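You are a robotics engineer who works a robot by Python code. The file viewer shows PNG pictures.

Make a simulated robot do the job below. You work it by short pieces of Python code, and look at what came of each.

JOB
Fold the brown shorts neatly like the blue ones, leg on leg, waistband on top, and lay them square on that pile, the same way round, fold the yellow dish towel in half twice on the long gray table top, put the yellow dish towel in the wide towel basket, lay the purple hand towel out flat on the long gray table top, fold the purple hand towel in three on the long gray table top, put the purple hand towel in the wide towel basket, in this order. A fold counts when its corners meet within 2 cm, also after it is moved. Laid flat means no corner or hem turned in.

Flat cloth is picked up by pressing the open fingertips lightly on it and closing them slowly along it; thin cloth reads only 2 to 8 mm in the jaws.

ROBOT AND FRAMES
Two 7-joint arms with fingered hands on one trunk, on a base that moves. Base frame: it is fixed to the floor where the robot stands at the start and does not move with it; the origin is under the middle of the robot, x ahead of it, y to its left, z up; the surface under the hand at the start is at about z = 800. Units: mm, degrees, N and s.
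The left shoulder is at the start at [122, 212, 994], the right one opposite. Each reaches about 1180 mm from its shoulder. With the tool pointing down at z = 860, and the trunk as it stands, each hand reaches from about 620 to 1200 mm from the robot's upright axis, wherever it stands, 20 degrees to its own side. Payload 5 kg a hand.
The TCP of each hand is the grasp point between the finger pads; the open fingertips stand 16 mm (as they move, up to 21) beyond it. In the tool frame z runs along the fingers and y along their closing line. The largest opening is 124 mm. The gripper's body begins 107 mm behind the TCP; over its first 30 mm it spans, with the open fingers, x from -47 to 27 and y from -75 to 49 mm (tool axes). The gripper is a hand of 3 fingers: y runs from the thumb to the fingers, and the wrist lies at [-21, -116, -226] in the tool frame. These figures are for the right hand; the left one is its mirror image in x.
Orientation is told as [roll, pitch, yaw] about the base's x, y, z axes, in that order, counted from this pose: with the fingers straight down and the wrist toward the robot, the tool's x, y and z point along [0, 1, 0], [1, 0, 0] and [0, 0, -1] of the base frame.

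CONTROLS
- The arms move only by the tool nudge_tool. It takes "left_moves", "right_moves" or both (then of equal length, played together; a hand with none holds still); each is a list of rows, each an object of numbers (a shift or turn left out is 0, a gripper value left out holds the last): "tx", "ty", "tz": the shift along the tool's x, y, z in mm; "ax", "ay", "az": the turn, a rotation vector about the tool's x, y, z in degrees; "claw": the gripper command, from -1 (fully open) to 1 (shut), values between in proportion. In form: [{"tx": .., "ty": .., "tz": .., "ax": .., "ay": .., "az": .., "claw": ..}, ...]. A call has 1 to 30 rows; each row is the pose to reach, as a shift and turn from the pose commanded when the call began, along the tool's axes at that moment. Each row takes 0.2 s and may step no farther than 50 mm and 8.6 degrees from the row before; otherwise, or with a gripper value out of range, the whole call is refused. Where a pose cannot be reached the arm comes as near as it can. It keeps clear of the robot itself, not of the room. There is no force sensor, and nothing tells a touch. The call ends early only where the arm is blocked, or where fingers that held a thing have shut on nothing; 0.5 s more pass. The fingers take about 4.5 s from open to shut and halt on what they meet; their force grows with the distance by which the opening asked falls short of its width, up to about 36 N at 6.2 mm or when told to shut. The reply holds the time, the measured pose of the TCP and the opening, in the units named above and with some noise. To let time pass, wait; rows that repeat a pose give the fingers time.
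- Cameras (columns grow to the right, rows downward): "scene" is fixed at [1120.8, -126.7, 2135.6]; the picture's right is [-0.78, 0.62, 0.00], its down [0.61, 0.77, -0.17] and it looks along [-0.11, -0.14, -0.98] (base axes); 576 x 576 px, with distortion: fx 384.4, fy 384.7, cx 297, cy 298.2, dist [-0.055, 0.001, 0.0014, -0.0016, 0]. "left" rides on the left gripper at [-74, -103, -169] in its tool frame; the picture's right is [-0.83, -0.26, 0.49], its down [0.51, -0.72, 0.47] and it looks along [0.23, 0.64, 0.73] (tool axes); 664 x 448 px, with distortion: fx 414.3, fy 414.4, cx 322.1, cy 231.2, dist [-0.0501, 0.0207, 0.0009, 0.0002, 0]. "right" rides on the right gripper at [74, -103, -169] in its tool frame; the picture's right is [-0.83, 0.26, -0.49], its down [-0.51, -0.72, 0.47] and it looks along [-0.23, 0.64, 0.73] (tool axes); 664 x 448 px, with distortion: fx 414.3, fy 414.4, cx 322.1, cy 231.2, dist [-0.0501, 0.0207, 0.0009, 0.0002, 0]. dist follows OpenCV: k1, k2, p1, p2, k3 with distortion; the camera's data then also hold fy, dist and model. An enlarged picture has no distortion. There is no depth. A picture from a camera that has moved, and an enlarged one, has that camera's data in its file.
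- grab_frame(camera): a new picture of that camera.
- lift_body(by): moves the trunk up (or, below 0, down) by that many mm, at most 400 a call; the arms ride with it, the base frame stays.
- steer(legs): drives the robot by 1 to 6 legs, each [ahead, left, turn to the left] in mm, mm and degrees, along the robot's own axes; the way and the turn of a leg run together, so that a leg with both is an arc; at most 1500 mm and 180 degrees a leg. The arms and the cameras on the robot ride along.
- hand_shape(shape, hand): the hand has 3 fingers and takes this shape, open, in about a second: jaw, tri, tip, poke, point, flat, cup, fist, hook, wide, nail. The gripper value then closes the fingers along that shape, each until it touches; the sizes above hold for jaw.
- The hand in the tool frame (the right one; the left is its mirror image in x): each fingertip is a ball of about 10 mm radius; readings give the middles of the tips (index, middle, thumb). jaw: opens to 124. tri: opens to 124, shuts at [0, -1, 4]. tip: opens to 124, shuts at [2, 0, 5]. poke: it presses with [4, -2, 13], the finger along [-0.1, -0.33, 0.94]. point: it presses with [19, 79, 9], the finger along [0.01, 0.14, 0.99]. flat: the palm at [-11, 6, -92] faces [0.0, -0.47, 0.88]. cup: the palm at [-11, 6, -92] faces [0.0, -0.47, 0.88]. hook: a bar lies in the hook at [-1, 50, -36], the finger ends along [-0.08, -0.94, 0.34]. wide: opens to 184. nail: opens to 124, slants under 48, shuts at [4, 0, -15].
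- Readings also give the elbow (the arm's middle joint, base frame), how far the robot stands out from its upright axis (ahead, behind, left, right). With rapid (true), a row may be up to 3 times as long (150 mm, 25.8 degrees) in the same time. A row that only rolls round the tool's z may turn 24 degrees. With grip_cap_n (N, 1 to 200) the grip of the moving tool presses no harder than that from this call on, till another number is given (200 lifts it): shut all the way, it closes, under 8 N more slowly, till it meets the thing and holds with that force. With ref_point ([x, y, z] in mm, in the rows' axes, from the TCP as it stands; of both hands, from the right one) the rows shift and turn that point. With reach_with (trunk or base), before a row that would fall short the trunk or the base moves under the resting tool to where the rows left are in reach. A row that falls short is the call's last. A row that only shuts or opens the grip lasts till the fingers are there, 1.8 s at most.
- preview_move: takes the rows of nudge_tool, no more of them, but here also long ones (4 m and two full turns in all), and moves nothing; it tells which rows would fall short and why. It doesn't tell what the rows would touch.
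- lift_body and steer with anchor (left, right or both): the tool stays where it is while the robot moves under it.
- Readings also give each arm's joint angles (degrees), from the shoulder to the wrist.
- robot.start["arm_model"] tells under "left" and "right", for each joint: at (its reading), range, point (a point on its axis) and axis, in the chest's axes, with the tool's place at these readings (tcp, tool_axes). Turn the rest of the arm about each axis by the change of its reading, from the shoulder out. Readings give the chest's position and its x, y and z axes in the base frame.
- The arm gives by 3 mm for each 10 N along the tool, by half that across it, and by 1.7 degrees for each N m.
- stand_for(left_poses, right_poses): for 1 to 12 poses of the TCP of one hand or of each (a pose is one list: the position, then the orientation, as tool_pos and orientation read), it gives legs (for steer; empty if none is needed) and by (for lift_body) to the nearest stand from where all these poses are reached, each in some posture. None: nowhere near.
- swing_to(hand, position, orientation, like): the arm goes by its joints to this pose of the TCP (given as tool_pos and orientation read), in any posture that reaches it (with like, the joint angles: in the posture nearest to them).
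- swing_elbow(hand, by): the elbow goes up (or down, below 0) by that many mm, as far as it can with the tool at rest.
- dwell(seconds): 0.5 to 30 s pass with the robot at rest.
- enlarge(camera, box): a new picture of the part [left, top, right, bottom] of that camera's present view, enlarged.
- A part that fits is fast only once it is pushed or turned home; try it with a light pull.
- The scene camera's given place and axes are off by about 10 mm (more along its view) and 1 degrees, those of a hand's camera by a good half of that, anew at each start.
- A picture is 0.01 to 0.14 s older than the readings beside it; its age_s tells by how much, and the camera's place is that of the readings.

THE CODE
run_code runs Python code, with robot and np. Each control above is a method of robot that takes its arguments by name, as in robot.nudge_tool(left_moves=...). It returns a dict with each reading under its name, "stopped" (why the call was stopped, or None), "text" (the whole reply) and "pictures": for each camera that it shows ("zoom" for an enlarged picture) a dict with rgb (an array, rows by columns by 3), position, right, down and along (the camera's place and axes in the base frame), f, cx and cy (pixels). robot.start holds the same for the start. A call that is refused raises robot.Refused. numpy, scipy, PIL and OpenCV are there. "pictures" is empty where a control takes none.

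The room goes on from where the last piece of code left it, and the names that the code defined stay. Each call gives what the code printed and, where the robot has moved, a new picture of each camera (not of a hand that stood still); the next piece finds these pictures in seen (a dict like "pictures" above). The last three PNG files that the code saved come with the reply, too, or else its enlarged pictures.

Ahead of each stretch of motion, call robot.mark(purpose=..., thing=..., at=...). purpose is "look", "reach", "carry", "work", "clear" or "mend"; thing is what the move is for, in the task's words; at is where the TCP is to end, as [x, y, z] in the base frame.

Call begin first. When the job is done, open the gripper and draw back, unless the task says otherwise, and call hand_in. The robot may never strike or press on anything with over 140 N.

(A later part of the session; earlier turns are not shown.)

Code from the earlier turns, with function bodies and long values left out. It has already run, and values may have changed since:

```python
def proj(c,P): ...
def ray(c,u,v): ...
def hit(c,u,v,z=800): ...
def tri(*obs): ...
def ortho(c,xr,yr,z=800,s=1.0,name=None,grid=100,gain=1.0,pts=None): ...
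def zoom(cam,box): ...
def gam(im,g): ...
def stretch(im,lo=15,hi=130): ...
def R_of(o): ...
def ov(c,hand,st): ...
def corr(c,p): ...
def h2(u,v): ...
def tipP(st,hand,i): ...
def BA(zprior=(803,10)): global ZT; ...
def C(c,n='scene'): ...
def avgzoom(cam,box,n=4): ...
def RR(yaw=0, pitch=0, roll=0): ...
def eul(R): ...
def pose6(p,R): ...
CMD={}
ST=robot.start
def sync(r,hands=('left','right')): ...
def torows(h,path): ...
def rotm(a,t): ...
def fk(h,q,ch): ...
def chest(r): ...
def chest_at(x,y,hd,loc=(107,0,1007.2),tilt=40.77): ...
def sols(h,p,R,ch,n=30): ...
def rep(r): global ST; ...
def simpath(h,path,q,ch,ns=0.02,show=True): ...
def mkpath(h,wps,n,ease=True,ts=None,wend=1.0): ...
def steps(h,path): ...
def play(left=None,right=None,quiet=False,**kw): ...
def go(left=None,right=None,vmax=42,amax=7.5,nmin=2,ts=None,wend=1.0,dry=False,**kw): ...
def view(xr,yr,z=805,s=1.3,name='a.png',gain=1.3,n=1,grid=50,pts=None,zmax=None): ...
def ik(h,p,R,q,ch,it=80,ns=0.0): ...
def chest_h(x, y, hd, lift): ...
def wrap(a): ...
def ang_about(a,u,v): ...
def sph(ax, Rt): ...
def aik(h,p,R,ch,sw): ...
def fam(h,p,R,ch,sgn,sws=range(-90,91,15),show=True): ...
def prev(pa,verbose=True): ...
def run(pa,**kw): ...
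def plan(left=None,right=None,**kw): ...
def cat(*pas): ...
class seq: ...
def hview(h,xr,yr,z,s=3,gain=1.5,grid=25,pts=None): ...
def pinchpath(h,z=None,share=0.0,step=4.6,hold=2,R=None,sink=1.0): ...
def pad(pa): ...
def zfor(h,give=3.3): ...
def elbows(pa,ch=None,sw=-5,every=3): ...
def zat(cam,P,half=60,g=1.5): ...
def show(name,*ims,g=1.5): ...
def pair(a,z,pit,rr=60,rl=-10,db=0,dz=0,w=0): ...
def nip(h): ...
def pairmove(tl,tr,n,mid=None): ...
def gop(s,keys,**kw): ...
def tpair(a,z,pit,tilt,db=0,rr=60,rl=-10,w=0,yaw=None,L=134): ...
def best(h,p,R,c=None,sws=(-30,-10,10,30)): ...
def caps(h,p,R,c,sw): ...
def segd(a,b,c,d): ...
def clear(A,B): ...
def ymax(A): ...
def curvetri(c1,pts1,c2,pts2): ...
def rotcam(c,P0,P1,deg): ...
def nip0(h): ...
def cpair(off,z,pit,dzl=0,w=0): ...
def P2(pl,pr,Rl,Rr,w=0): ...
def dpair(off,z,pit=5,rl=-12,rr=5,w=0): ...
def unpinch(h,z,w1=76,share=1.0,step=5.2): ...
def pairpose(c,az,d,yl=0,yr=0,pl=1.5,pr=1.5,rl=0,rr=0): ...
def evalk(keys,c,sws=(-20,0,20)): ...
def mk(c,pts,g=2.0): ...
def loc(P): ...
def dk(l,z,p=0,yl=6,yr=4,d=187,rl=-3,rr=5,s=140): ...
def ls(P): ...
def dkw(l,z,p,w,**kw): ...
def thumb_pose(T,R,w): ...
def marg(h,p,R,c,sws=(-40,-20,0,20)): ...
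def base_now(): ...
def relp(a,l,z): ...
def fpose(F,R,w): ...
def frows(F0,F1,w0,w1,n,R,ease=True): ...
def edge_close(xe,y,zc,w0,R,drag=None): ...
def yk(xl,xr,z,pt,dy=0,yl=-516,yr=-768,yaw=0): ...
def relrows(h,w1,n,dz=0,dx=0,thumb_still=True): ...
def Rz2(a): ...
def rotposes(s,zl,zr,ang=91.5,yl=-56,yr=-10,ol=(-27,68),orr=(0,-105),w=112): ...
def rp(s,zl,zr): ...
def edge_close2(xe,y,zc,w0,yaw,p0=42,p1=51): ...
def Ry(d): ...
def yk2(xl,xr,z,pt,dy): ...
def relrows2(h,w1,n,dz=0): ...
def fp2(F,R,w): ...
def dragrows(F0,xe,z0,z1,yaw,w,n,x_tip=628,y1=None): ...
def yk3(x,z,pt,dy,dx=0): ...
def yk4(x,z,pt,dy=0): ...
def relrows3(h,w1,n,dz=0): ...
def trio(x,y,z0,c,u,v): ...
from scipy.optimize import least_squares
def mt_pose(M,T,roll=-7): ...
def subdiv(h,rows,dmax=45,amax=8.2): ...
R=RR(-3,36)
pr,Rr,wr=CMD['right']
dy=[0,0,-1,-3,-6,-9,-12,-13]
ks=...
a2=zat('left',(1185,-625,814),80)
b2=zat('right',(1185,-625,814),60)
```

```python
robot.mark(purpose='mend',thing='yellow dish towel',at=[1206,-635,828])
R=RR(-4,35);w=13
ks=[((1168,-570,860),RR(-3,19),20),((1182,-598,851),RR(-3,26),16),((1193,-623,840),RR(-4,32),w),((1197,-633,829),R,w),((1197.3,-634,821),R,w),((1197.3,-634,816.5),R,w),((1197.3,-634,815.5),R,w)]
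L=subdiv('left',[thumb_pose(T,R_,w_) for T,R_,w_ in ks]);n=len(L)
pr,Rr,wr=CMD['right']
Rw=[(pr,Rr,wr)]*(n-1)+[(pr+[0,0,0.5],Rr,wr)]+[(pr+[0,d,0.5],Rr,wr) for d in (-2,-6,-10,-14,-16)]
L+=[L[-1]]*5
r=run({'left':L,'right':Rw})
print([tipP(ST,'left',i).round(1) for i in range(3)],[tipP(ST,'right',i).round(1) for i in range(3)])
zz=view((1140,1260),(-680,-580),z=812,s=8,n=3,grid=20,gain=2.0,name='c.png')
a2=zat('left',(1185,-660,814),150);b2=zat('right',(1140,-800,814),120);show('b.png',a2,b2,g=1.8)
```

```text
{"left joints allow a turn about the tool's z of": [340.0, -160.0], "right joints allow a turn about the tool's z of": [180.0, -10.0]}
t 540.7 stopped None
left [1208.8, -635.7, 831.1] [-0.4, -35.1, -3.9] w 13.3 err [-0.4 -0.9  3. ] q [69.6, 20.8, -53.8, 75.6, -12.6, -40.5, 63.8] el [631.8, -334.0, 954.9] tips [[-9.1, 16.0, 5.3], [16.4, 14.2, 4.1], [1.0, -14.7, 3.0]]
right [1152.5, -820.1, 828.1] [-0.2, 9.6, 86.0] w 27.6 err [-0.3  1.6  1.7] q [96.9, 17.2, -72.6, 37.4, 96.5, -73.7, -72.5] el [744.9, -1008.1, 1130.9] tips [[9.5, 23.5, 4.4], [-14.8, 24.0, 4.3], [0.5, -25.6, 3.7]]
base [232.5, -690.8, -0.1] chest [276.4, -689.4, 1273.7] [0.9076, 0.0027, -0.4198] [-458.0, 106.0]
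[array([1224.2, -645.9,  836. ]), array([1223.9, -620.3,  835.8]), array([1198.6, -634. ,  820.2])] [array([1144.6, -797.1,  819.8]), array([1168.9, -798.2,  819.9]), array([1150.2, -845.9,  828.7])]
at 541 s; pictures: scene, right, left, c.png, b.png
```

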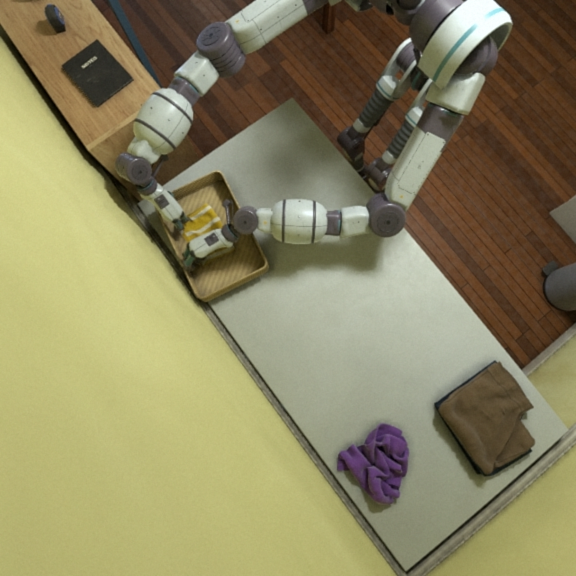

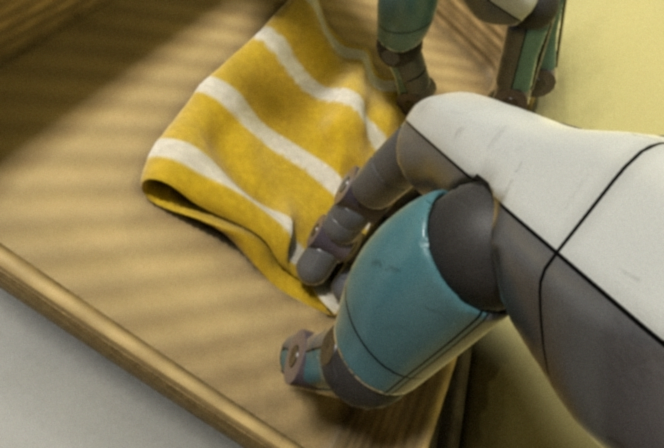

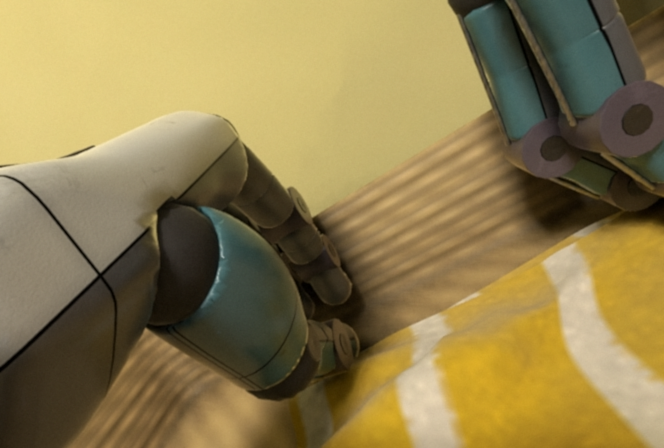

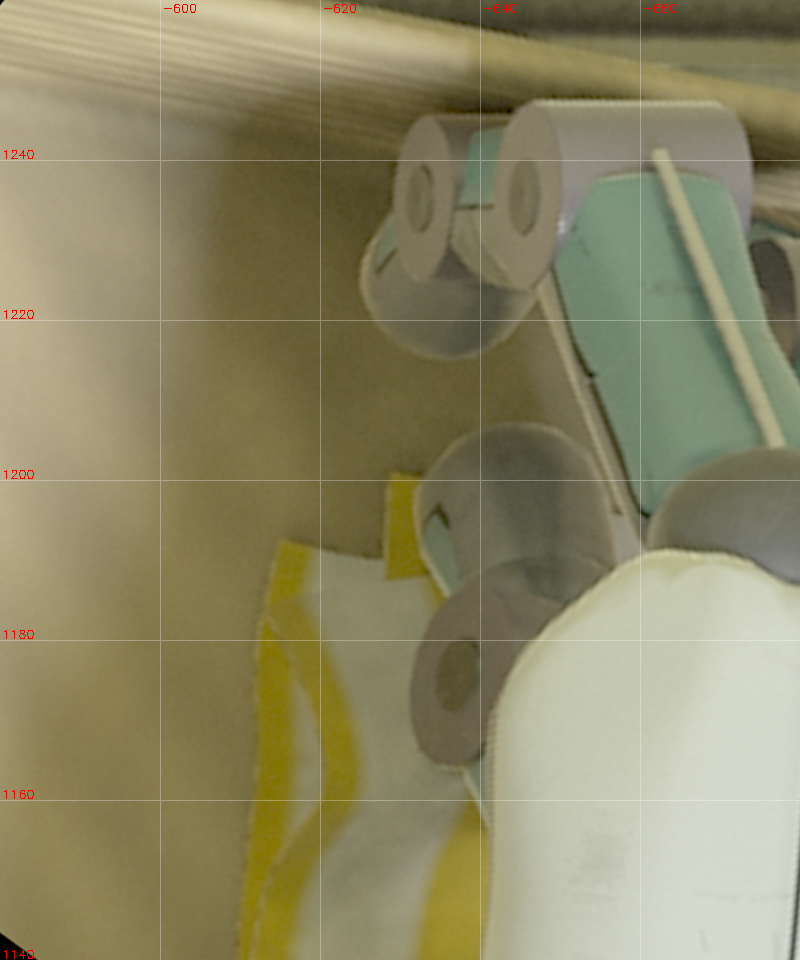

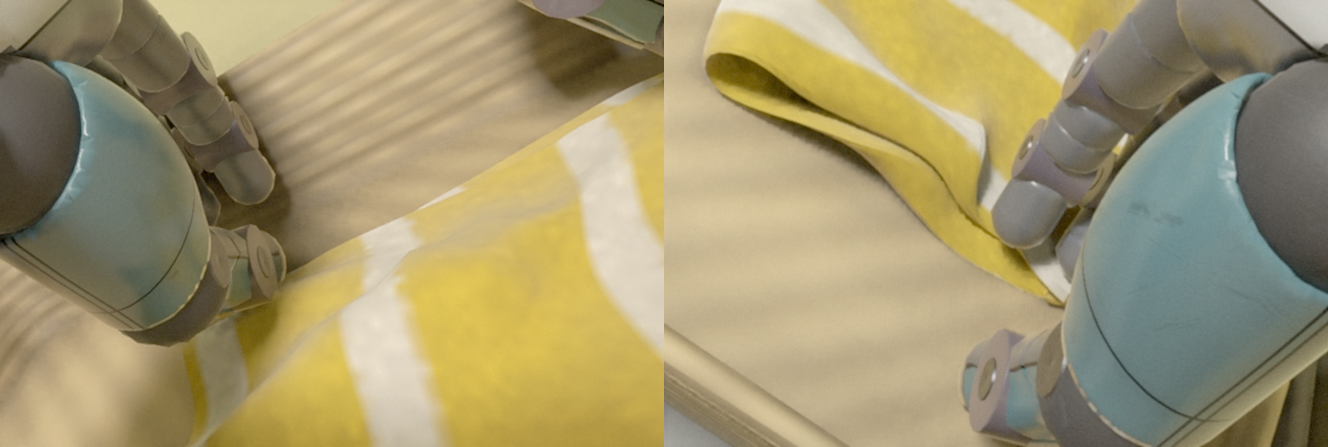

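```python
robot.mark(purpose='mend',thing='yellow dish towel',at=[1160,-640,862])
ks=[((1196.5,-634,821),RR(-4,35),14),((1193,-634,831),RR(-4,35),15),((1182,-636,842),RR(-4,33),16),((1165,-639,849),RR(-4,31),16),((1150,-641,851),RR(-4,30),16)]
r=run({'left':subdiv('left',[thumb_pose(T,R_,w_) for T,R_,w_ in ks])})
zz=view((1110,1220),(-680,-590),z=812,s=8,n=6,grid=20,gain=2.0,name='c.png')
a2=zat('left',(1170,-625,814),70);b2=zat('right',(1165,-620,814),60);show('b.png',a2,b2,g=1.8)
zz2=view((1000,1240),(-860,-560),z=812,s=3.3,n=1,grid=20,gain=1.8)
```

```text
{"left joints allow a turn about the tool's z of": [50.0, -170.0]}
t 542.3 stopped None
left [1164.5, -642.5, 861.8] [0.0, -30.2, -4.0] w 17.6 err [ 0.3 -0.5 -1.5] q [70.3, 24.2, -55.1, 86.1, -3.6, -51.2, 58.9] el [629.0, -307.0, 966.1] tips [[-9.2, 16.8, 5.2], [14.7, 17.6, 4.5], [-0.7, -19.3, 3.2]]
right [1153.0, -820.8, 827.7] [0.0, 9.7, 86.0] w 25.7 err [0.2 0.9 1.3] q [96.9, 17.1, -72.7, 37.3, 96.4, -73.8, -72.4] el [744.8, -1008.1, 1131.9] tips [[7.9, 23.5, 6.2], [-15.0, 22.8, 4.9], [0.5, -25.6, 3.7]]
base [232.5, -690.8, -0.1] chest [277.1, -689.5, 1273.8] [0.9074, 0.0028, -0.4203] [-458.0, 106.0]
at 542 s; pictures: scene, left, c.png, b.png, a.png
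```

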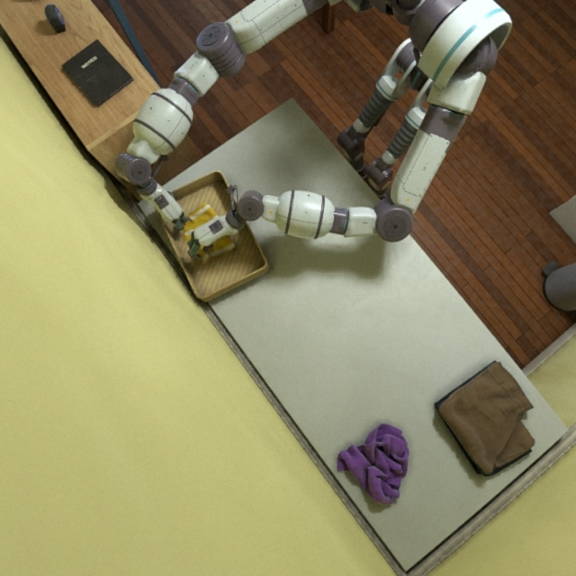

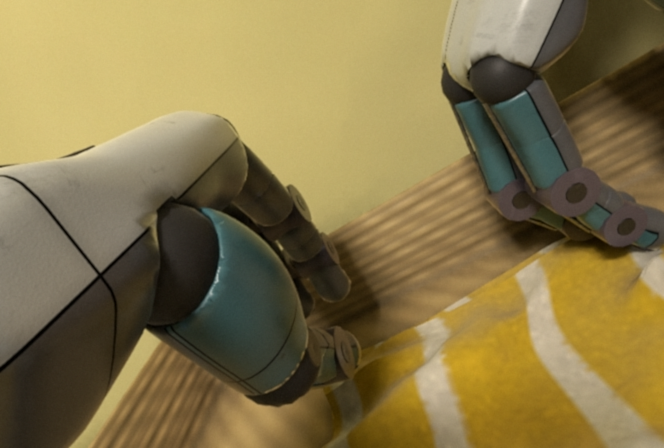

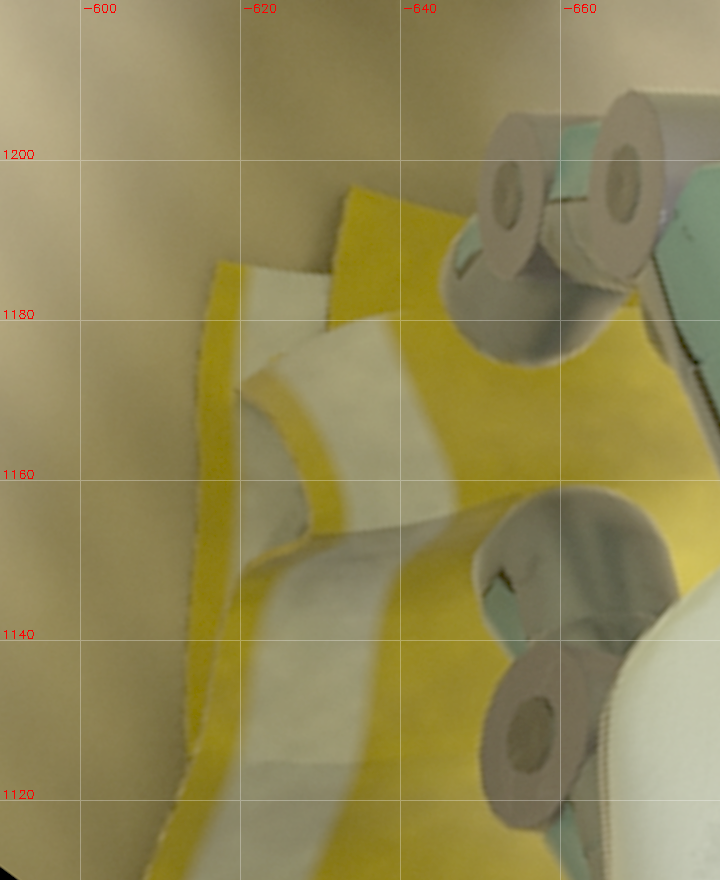

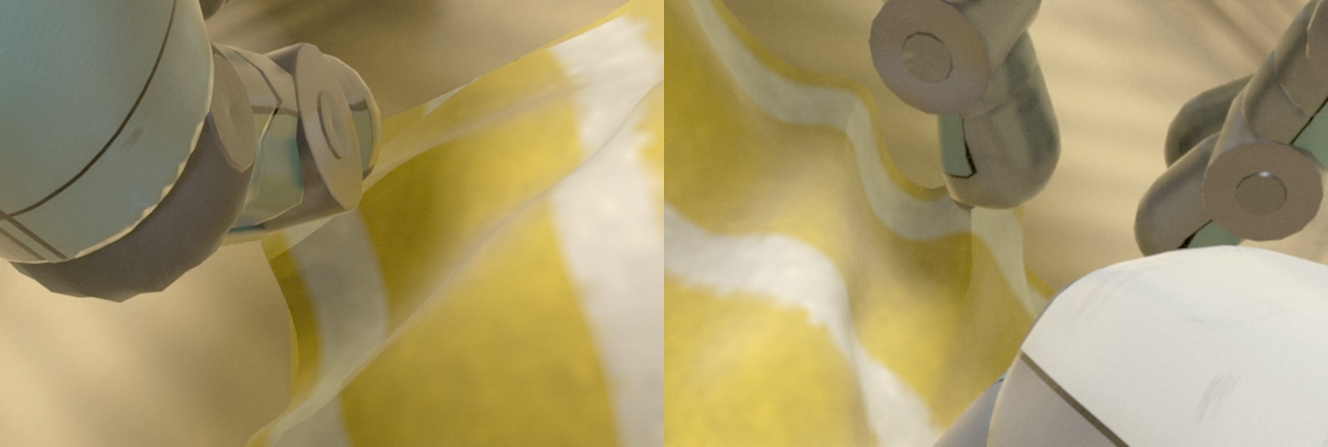

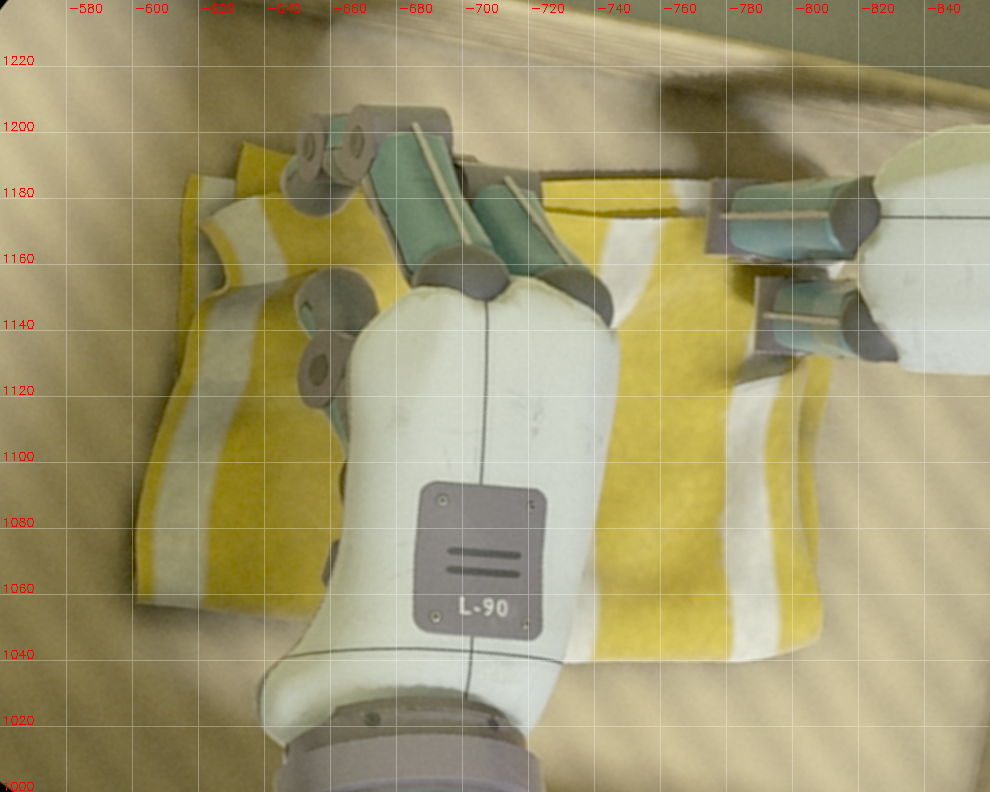

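```python
robot.mark(purpose='mend',thing='yellow dish towel',at=[1198,-624,835])
R=RR(-4,31);w=17
ks=[(1158,-632,849),(1163,-625,843),(1163.5,-624,835),(1163,-624,829),(1163.5,-624,825.3),(1168,-624,824.3),(1174,-624,824),(1180,-624,824),(1184,-624,824.2),(1185,-624,825)]
r=run({'left':subdiv('left',[thumb_pose(T,R,w) for T in ks])})
print([tipP(ST,'left',i).round(1) for i in range(3)])
zz=view((1110,1220),(-680,-590),z=812,s=8,n=6,grid=20,gain=2.0,name='c.png')
a2=zat('left',(1180,-635,814),120);b2=zat('right',(1165,-620,814),60);show('b.png',a2,b2,g=1.8)
```

```text
{"left joints allow a turn about the tool's z of": [50.0, -160.0]}
t 544.9 stopped None
left [1199.5, -624.9, 836.8] [0.1, -30.8, -4.0] w 17.2 err [ 0.1  0.1 -1. ] q [71.2, 22.8, -55.1, 78.0, -4.6, -44.5, 59.4] el [635.9, -317.9, 969.1] tips [[-9.6, 17.1, 4.8], [14.7, 17.6, 4.5], [0.2, -19.2, 4.6]]
right [1152.9, -821.1, 827.5] [-0.1, 9.7, 86.0] w 27.8 err [0.1 0.6 1.1] q [96.9, 17.1, -72.7, 37.2, 96.4, -73.7, -72.5] el [744.8, -1008.1, 1131.9] tips [[8.3, 24.0, 5.1], [-15.2, 23.8, 4.4], [0.5, -25.6, 3.7]]
base [232.5, -690.8, -0.1] chest [276.8, -689.5, 1274.2] [0.9077, 0.0029, -0.4195] [-458.0, 106.0]
[array([1215.9, -635.7,  841.4]), array([1217.9, -611.4,  842. ]), array([1185.4, -623.7,  823. ])]
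at 545 s; pictures: scene, left, c.png, b.png
```

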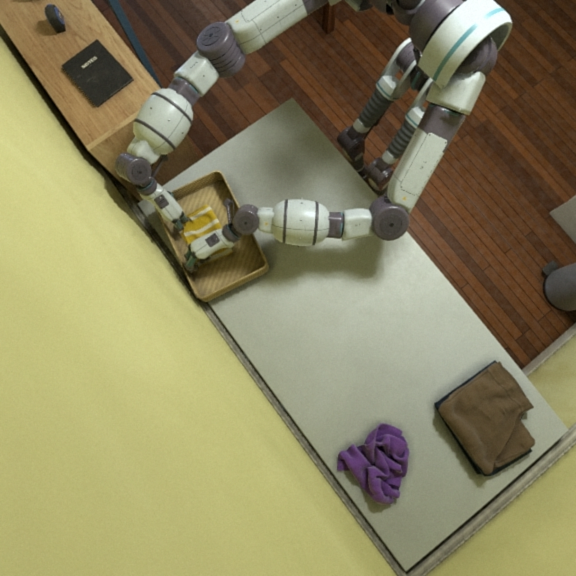

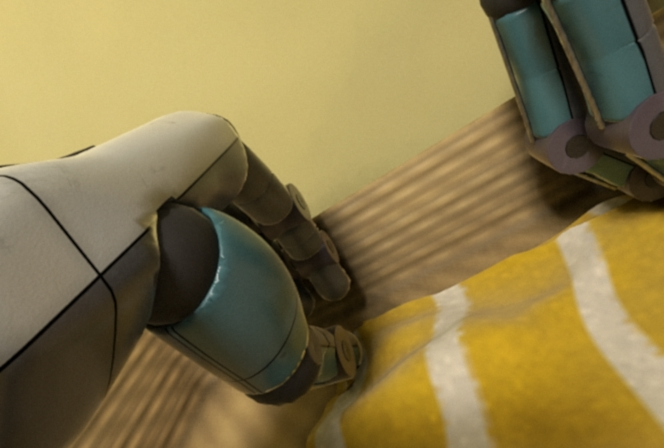

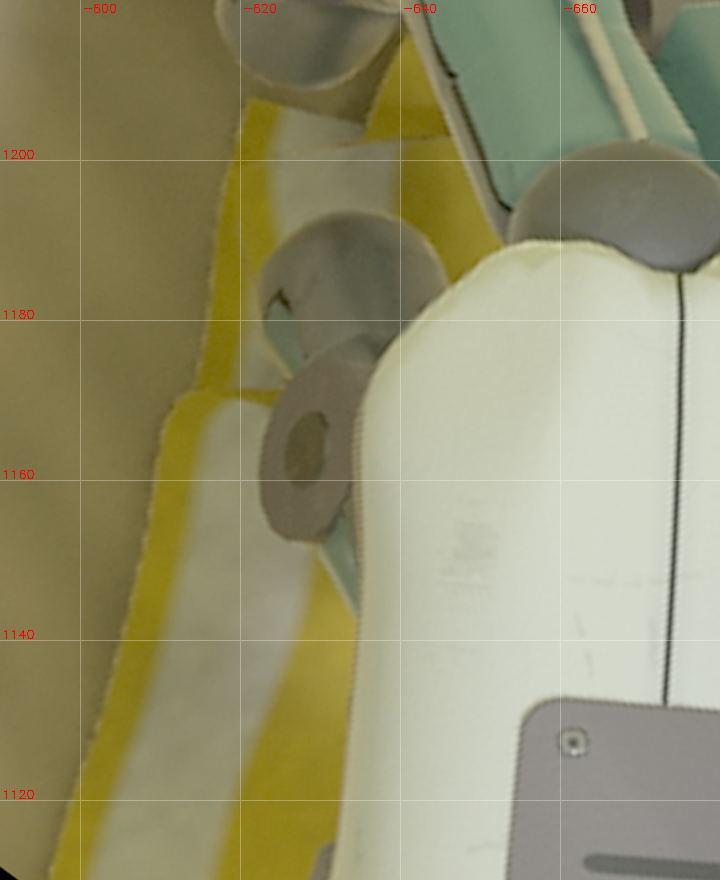

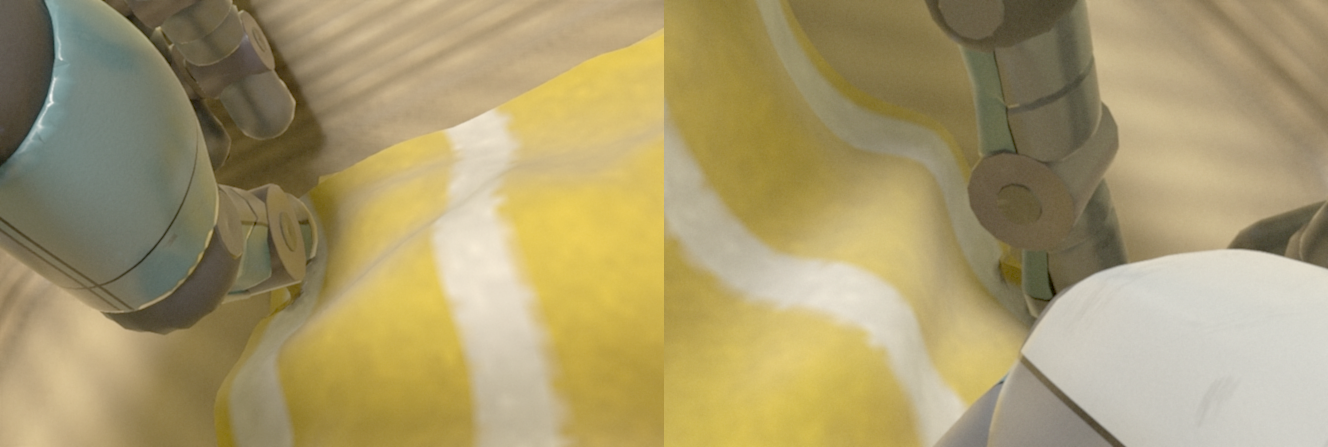

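```python
robot.mark(purpose='mend',thing='yellow dish towel',at=[1140,-640,900])
ks=[((1185,-624,828),RR(-4,31),18),((1184,-624,839),RR(-4,30),20),((1176,-626,854),RR(-4,27),24),((1160,-632,870),RR(-4,22),28),((1140,-640,882),RR(-4,16),30),((1122,-646,888),RR(-4,11),30),((1116,-648,889),RR(-4,9),30)]
L=subdiv('left',[thumb_pose(T,R_,w_) for T,R_,w_ in ks])
pr,Rr,wr=CMD['right']
Rw=[(pr+d,Rr,wr+2) for d in np.array([[0,0,3],[0,0,10],[0,-1,24],[0,-3,42],[0,-5,58],[0,-6,68],[0,-6,71]])]
Rw+=[Rw[-1]]*(len(L)-len(Rw))
r=run({'left':L,'right':Rw})
zz=view((1150,1240),(-680,-590),z=811,s=9,n=6,grid=20,gain=2.0,name='c.png')
zz2=view((1000,1250),(-860,-560),z=811,s=3.3,n=2,grid=20,gain=1.8)
a2=zat('left',(1170,-720,814),200);b2=zat('right',(1140,-800,814),120);show('b.png',a2,b2,g=1.8)
```

```text
{"left joints allow a turn about the tool's z of": [130.0, -130.0], "right joints allow a turn about the tool's z of": [150.0, -20.0]}
t 546.8 stopped None
left [1141.5, -650.6, 895.1] [0.3, -8.9, -4.1] w 29.3 err [ 0.9 -0.9 -1.3] q [80.5, 23.0, -56.8, 84.2, 23.8, -69.1, 46.2] el [679.1, -317.0, 1025.9] tips [[-8.6, 24.1, 4.8], [15.0, 25.0, 4.9], [0.3, -25.8, 3.5]]
right [1153.8, -827.8, 895.7] [0.0, 9.9, 86.0] w 30.1 err [ 1.  -0.1 -1.7] q [100.7, 20.3, -73.0, 43.1, 97.2, -77.2, -67.8] el [745.9, -1033.1, 1162.0] tips [[8.3, 24.2, 5.1], [-16.1, 24.7, 4.9], [0.5, -25.6, 3.7]]
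base [232.6, -690.7, -0.1] chest [278.1, -689.6, 1273.7] [0.907, 0.003, -0.4211] [-458.0, 106.0]
at 547 s; pictures: scene, right, left, c.png, a.png, b.png
```

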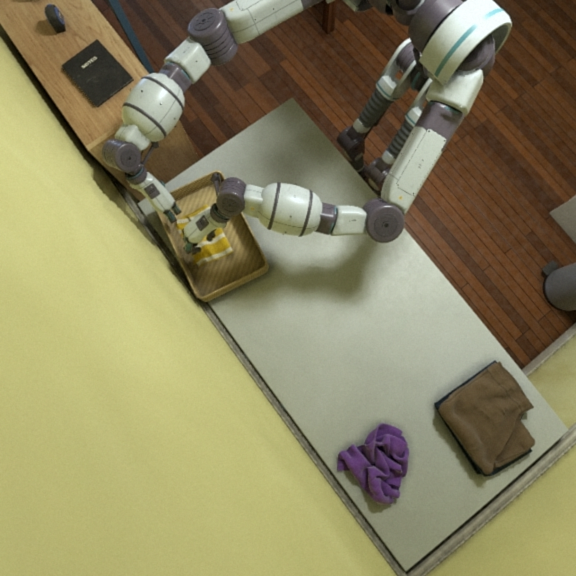

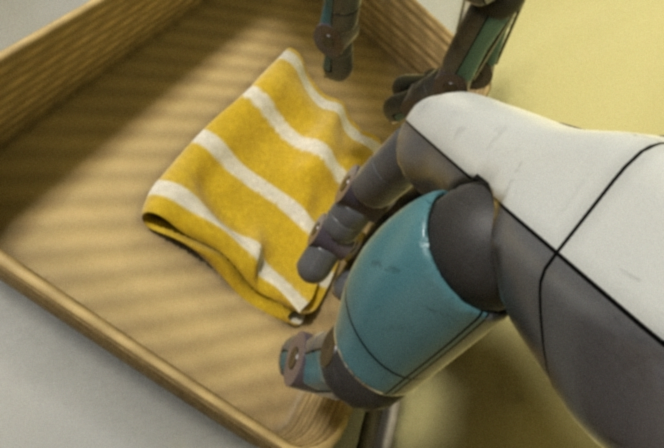

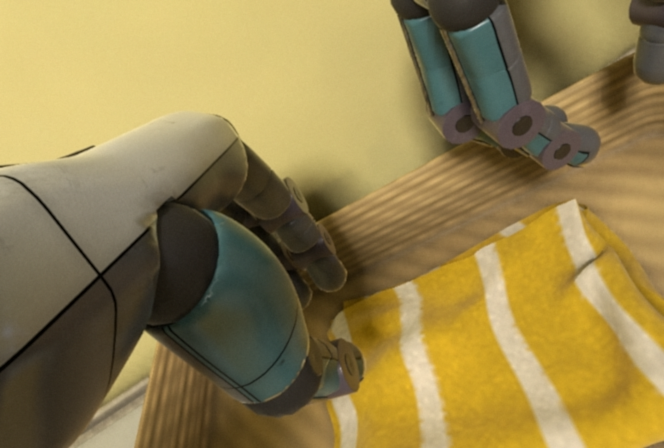

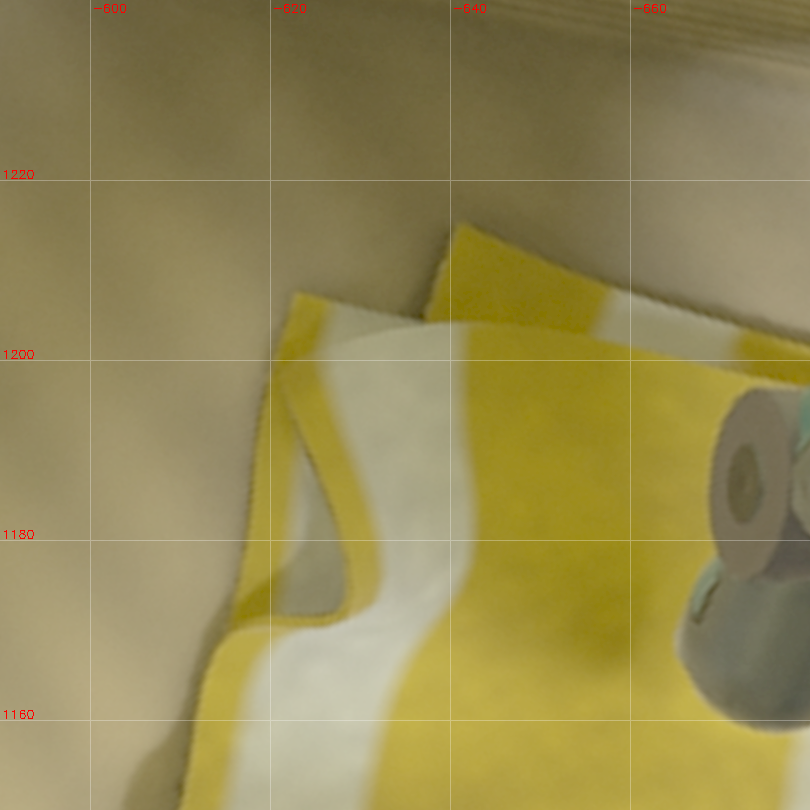

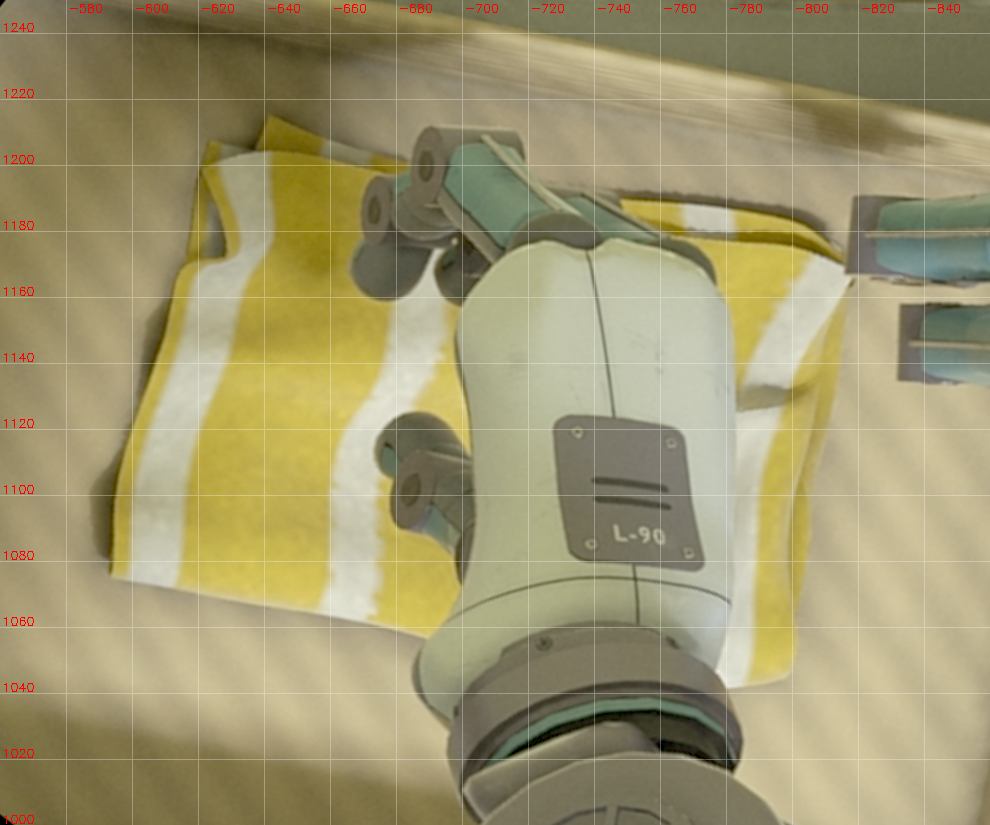

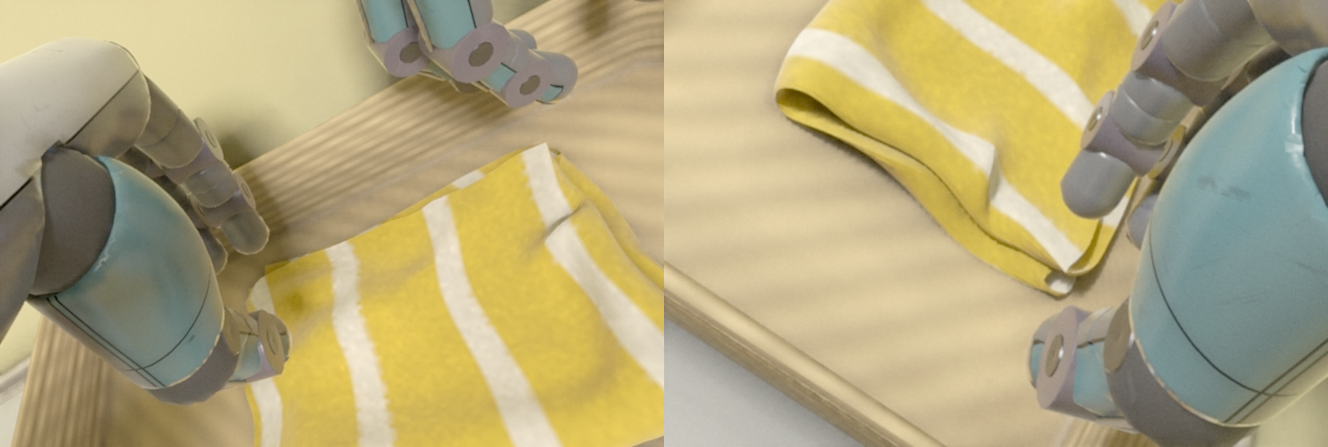

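```python
robot.mark(purpose='mend',thing='yellow dish towel',at=[1088,-690,826])
R=RR(-12,0.8);w=56
c0=np.array([1121,-699,825.2]);d=np.array([-34.5,7,0])
rows=[(np.array([1134,-668,882.]),RR(-7,6),38),(np.array([1126,-688,862.]),RR(-10,3),48),(c0+[1,1,17],R,w),(c0+[0,0,5],R,w),(c0,R,w+1)]
rows+=[(c0+d*u,R,w+2) for u in (0.08,0.25,0.5,0.75,0.93,1.0)]
rows+=[(c0+d+[0,0,5],R,w+4),(c0+d+[3,6,18],RR(-14,1),w+4),(c0+d+[14,22,32],RR(-18,2),w-6),(c0+d+[30,42,38],RR(-22,2),w-16)]
r=run({'left':subdiv('left',rows)})
zz=view((1120,1210),(-670,-580),z=811,s=9,n=6,grid=20,gain=2.0,name='c.png')
zz2=view((980,1250),(-860,-560),z=811,s=3.2,n=2,grid=20,gain=1.8)
a2=zat('left',(1160,-650,814),100);b2=zat('right',(1110,-800,814),120);show('b.png',a2,b2,g=1.8)
```

```text
{"left joints allow a turn about the tool's z of": [100.0, -140.0]}
t 550.5 stopped None
left [1117.5, -651.2, 862.0] [-0.2, -1.9, -22.0] w 40.6 err [ 1.  -1.2 -1.2] q [81.0, 25.3, -58.0, 81.0, 42.0, -63.0, 24.8] el [675.2, -300.0, 1032.8] tips [[-8.9, 28.1, 5.1], [15.1, 29.2, 4.0], [-0.9, -30.3, 3.0]]
right [1153.2, -828.6, 896.1] [0.0, 9.9, 85.9] w 30.1 err [ 0.4 -0.9 -1.3] q [100.6, 20.3, -73.0, 43.1, 97.2, -77.2, -67.8] el [745.9, -1033.1, 1162.0] tips [[8.3, 24.2, 5.1], [-16.1, 24.7, 4.9], [0.5, -25.6, 3.7]]
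base [232.5, -690.8, -0.1] chest [277.5, -690.0, 1273.8] [0.9073, 0.0029, -0.4205] [-458.0, 106.0]
at 550 s; pictures: scene, left, c.png, a.png, b.png
```

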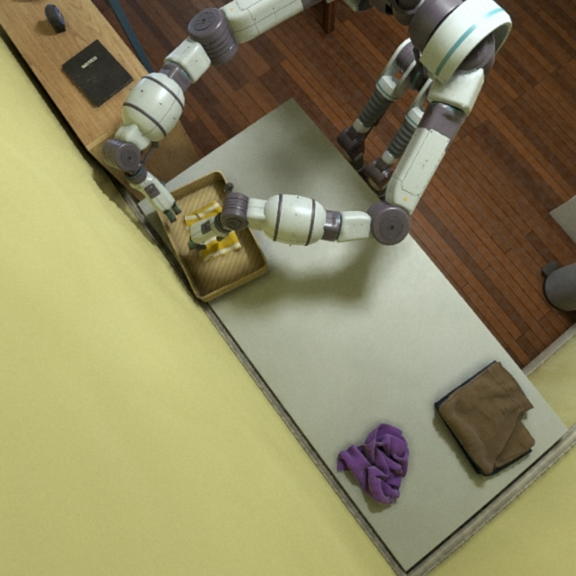

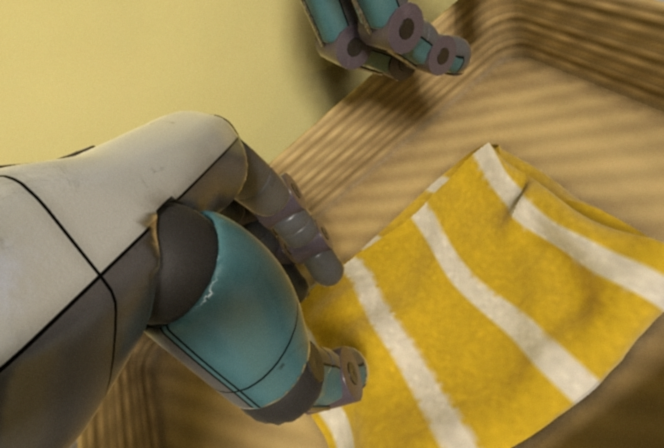

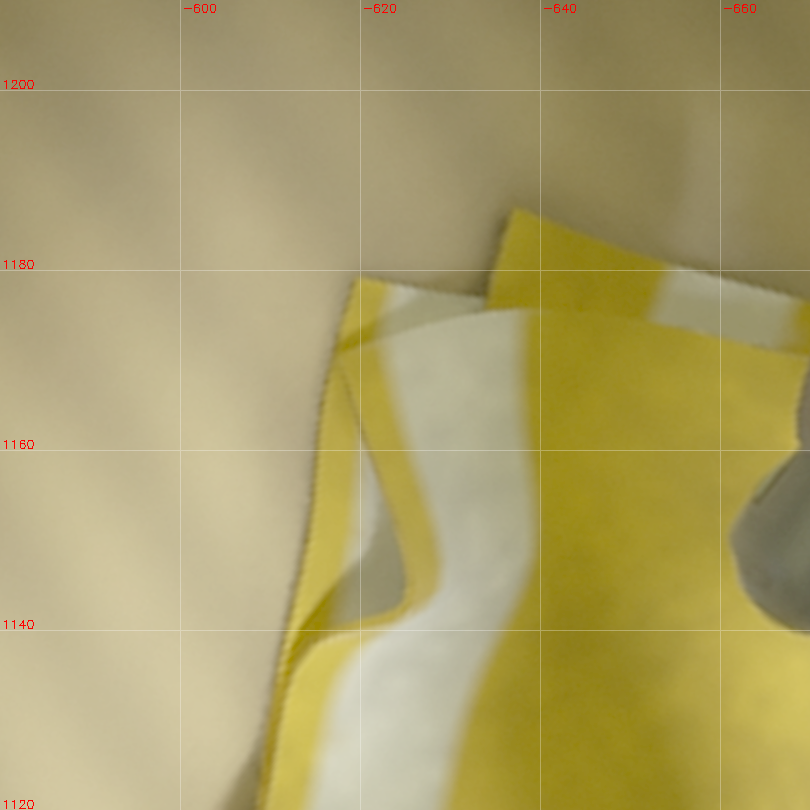

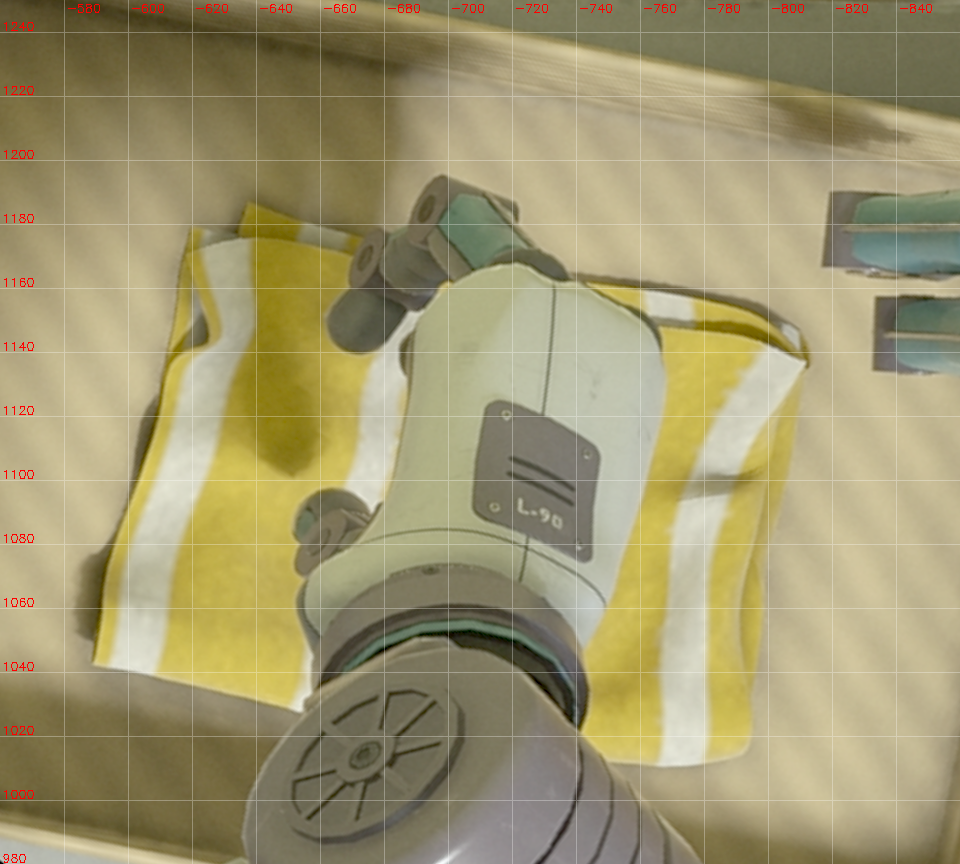

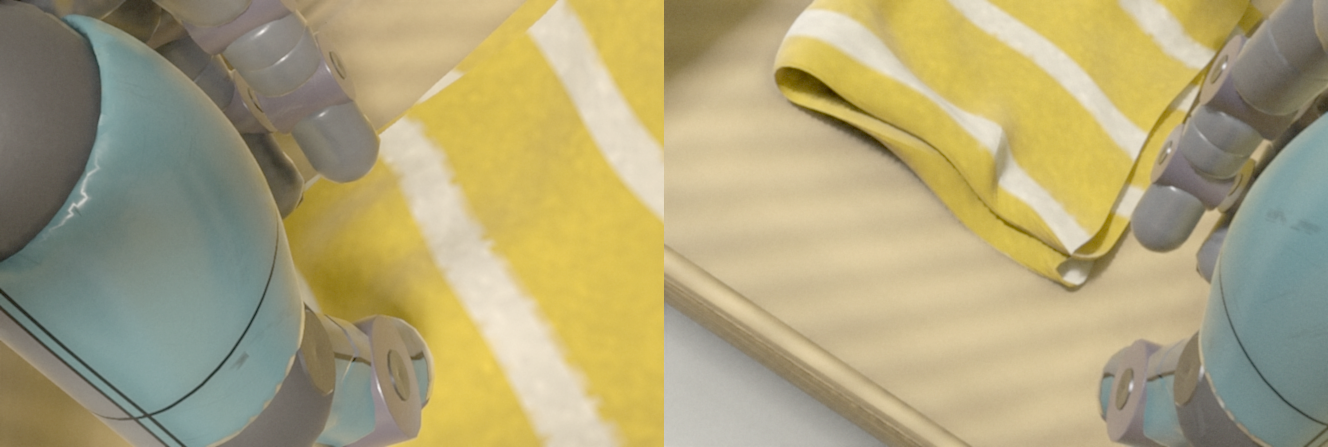

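```python
def it_pose(I,T,roll=8):
    I=np.array(I,float);T=np.array(T,float)
    def f(x): return RR(x[0],x[1],roll)@np.array([-8.7,x[2]+21,1.5])-(I-T)
    s=least_squares(f,[-15,0,30]).x;R=RR(s[0],s[1],roll)
    return (T-R@np.array([0,-(s[2]/2+10.5),3.6]),R,s[2]),s
I=np.array([1183.3,-636.5,817.0]);T0=np.array([1149.5,-615.5,818.6]);T1=np.array([1159.5,-626.5,818.8])
rows=[it_pose(I+[-22,-14,38],T0+[-40,-15,38],3)[0],it_pose(I+[-7,-4,34],T0+[-14,-4,36],6)[0],it_pose(I+[1,0,24],T0+[-1,0,26])[0],it_pose(I+[1,0,13],T0+[0,0,15])[0],it_pose(I+[0.5,0,5],T0+[0,0,6])[0],it_pose(I+[0,0,1],T0+[0,0,1.3])[0],it_pose(I,T0)[0]]
for u in (0.25,0.5,0.75,1.0):
    ps,s=it_pose(I,T0+(T1-T0)*u);rows.append(ps);print(s.round(1))
yw,pp,w=s
for dp,ww,ro in ((7,w+3,6),(14,w+7,3),(20,w+11,1)): rows.append(thumb_pose(T1+[0.5,0,0.4],RR(yw,pp+dp,ro),ww))
print([round(x[2],1) for x in rows])
robot.mark(purpose='mend',thing='yellow dish towel',at=[1175,-628,829])
r=run({'left':subdiv('left',rows)})
print([tipP(ST,'left',i).round(1) for i in range(3)])
zz=view((1120,1210),(-670,-580),z=811,s=9,n=4,grid=20,gain=2.0,name='c.png')
a2=zat('left',(1160,-690,814),190);b2=zat('right',(1150,-680,814),120);show('b.png',a2,b2,g=1.8)
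```

```text
[-16.8   1.7  14.2]
[-13.4   1.8  10.5]
[-9.1  1.9  6.9]
[-3.8  2.1  3.3]
[np.float64(33.8), np.float64(24.2), np.float64(19.7), np.float64(18.8), np.float64(18.3), np.float64(17.8), np.float64(17.8), np.float64(14.2), np.float64(10.5), np.float64(6.9), np.float64(3.3), np.float64(6.3), np.float64(10.3), np.float64(14.3)]
{"left joints allow a turn about the tool's z of": [50.0, -140.0]}
t 554.0 stopped None
left [1176.1, -627.7, 830.4] [1.2, -22.1, -3.7] w 14.8 err [ 1.1 -0.1  1.3] q [74.3, 23.8, -58.3, 80.1, 6.2, -52.9, 54.9] el [648.8, -311.0, 987.0] tips [[-9.2, 17.1, 5.6], [16.3, 17.4, 4.1], [-0.3, -15.0, 3.4]]
right [1153.0, -828.2, 896.6] [0.0, 9.9, 85.9] w 30.1 err [ 0.2 -0.5 -0.8] q [100.7, 20.3, -73.0, 43.2, 97.2, -77.2, -67.8] el [745.9, -1033.1, 1162.0] tips [[8.3, 24.2, 5.1], [-16.1, 24.7, 4.9], [0.5, -25.6, 3.7]]
base [232.6, -690.8, -0.1] chest [277.3, -689.6, 1273.7] [0.9073, 0.0029, -0.4206] [-458.0, 106.0]
[array([1193.5, -637.9,  831.5]), array([1194.7, -612.5,  833.5]), array([1163.5, -627.1,  821.6])]
at 554 s; pictures: scene, left, c.png, b.png
```

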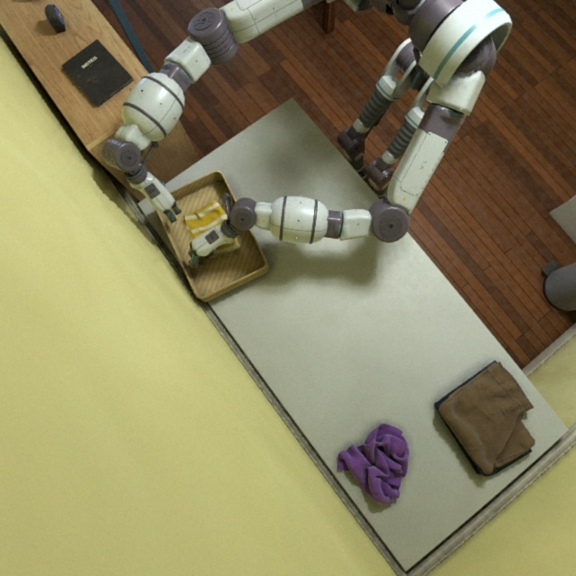

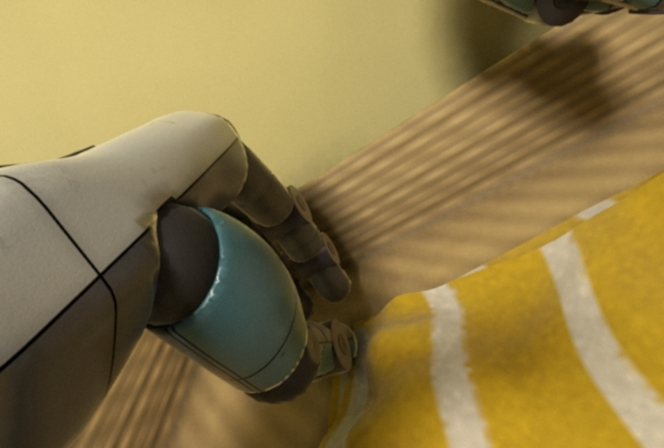

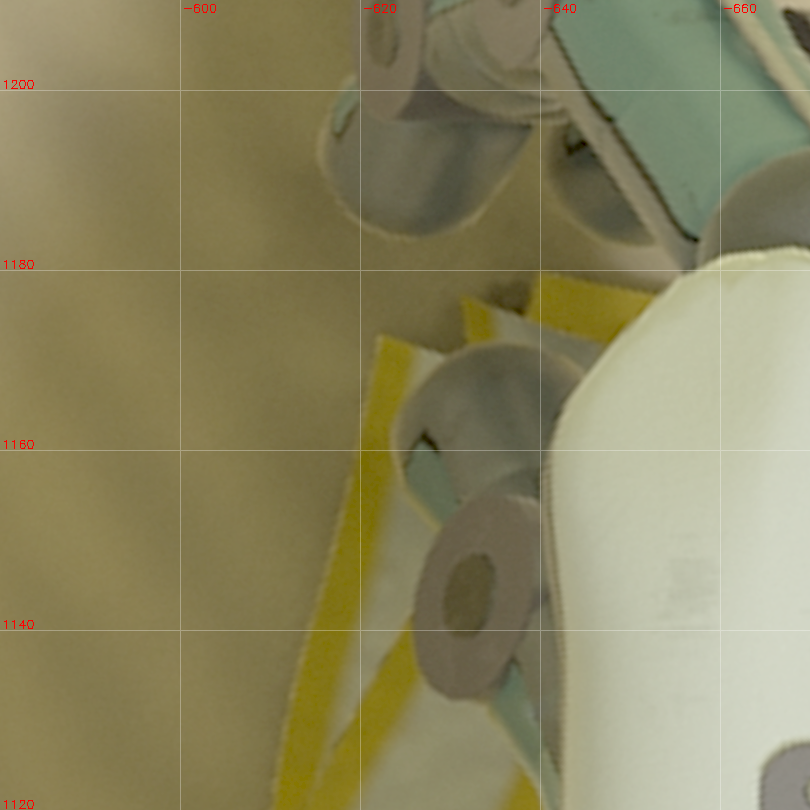

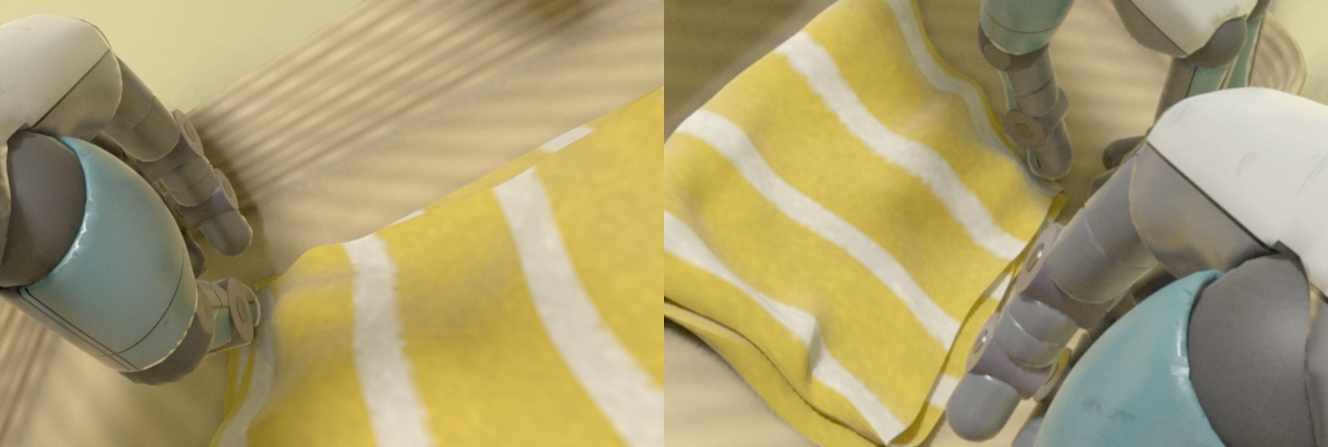

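```python
robot.mark(purpose='clear',thing='yellow dish towel',at=[1095,-540,890])
T1=np.array([1161,-627,819.5])
ks=[(T1+[0,0,5],RR(-4,22),17),(T1+[-1,1,17],RR(-6,20),20),(T1+[-12,12,35],RR(-10,16),24),(T1+[-36,38,52],RR(-16,11),28),(T1+[-64,68,60],RR(-22,6),30),(T1+[-84,90,62],RR(-27,2),30),(T1+[-88,95,62],RR(-28,1),30)]
r=run({'left':subdiv('left',[thumb_pose(T,R_,w_) for T,R_,w_ in ks])})
zz=view((1120,1200),(-680,-600),z=810,s=10,n=8,grid=20,gain=2.0,name='c.png')
zz2=view((980,1250),(-860,-560),z=811,s=3.2,n=2,grid=20,gain=1.8)
a2=zat('left',(1165,-635,812),45);b2=zat('right',(1165,-690,814),70);show('b.png',a2,b2,g=1.8)
```

```text
{"left joints allow a turn about the tool's z of": [120.0, -170.0]}
t 556.0 stopped None
left [1096.7, -544.3, 884.5] [0.1, -1.2, -28.0] w 29.9 err [ 1.2 -0.4 -0.9] q [84.4, 38.1, -62.2, 86.0, 56.6, -58.5, 14.9] el [645.1, -207.0, 1079.1] tips [[-8.7, 24.8, 5.4], [16.0, 25.0, 4.7], [0.0, -25.8, 3.9]]
right [1153.4, -828.2, 896.0] [0.0, 9.9, 85.9] w 30.1 err [ 0.6 -0.5 -1.4] q [100.6, 20.3, -73.0, 43.1, 97.2, -77.2, -67.9] el [745.9, -1033.1, 1162.0] tips [[8.3, 24.2, 5.1], [-16.1, 24.7, 4.9], [0.5, -25.6, 3.7]]
base [232.5, -690.8, -0.1] chest [277.7, -689.6, 1274.0] [0.9073, 0.0029, -0.4205] [-458.0, 106.0]
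at 556 s; pictures: scene, left, c.png, a.png, b.png
```

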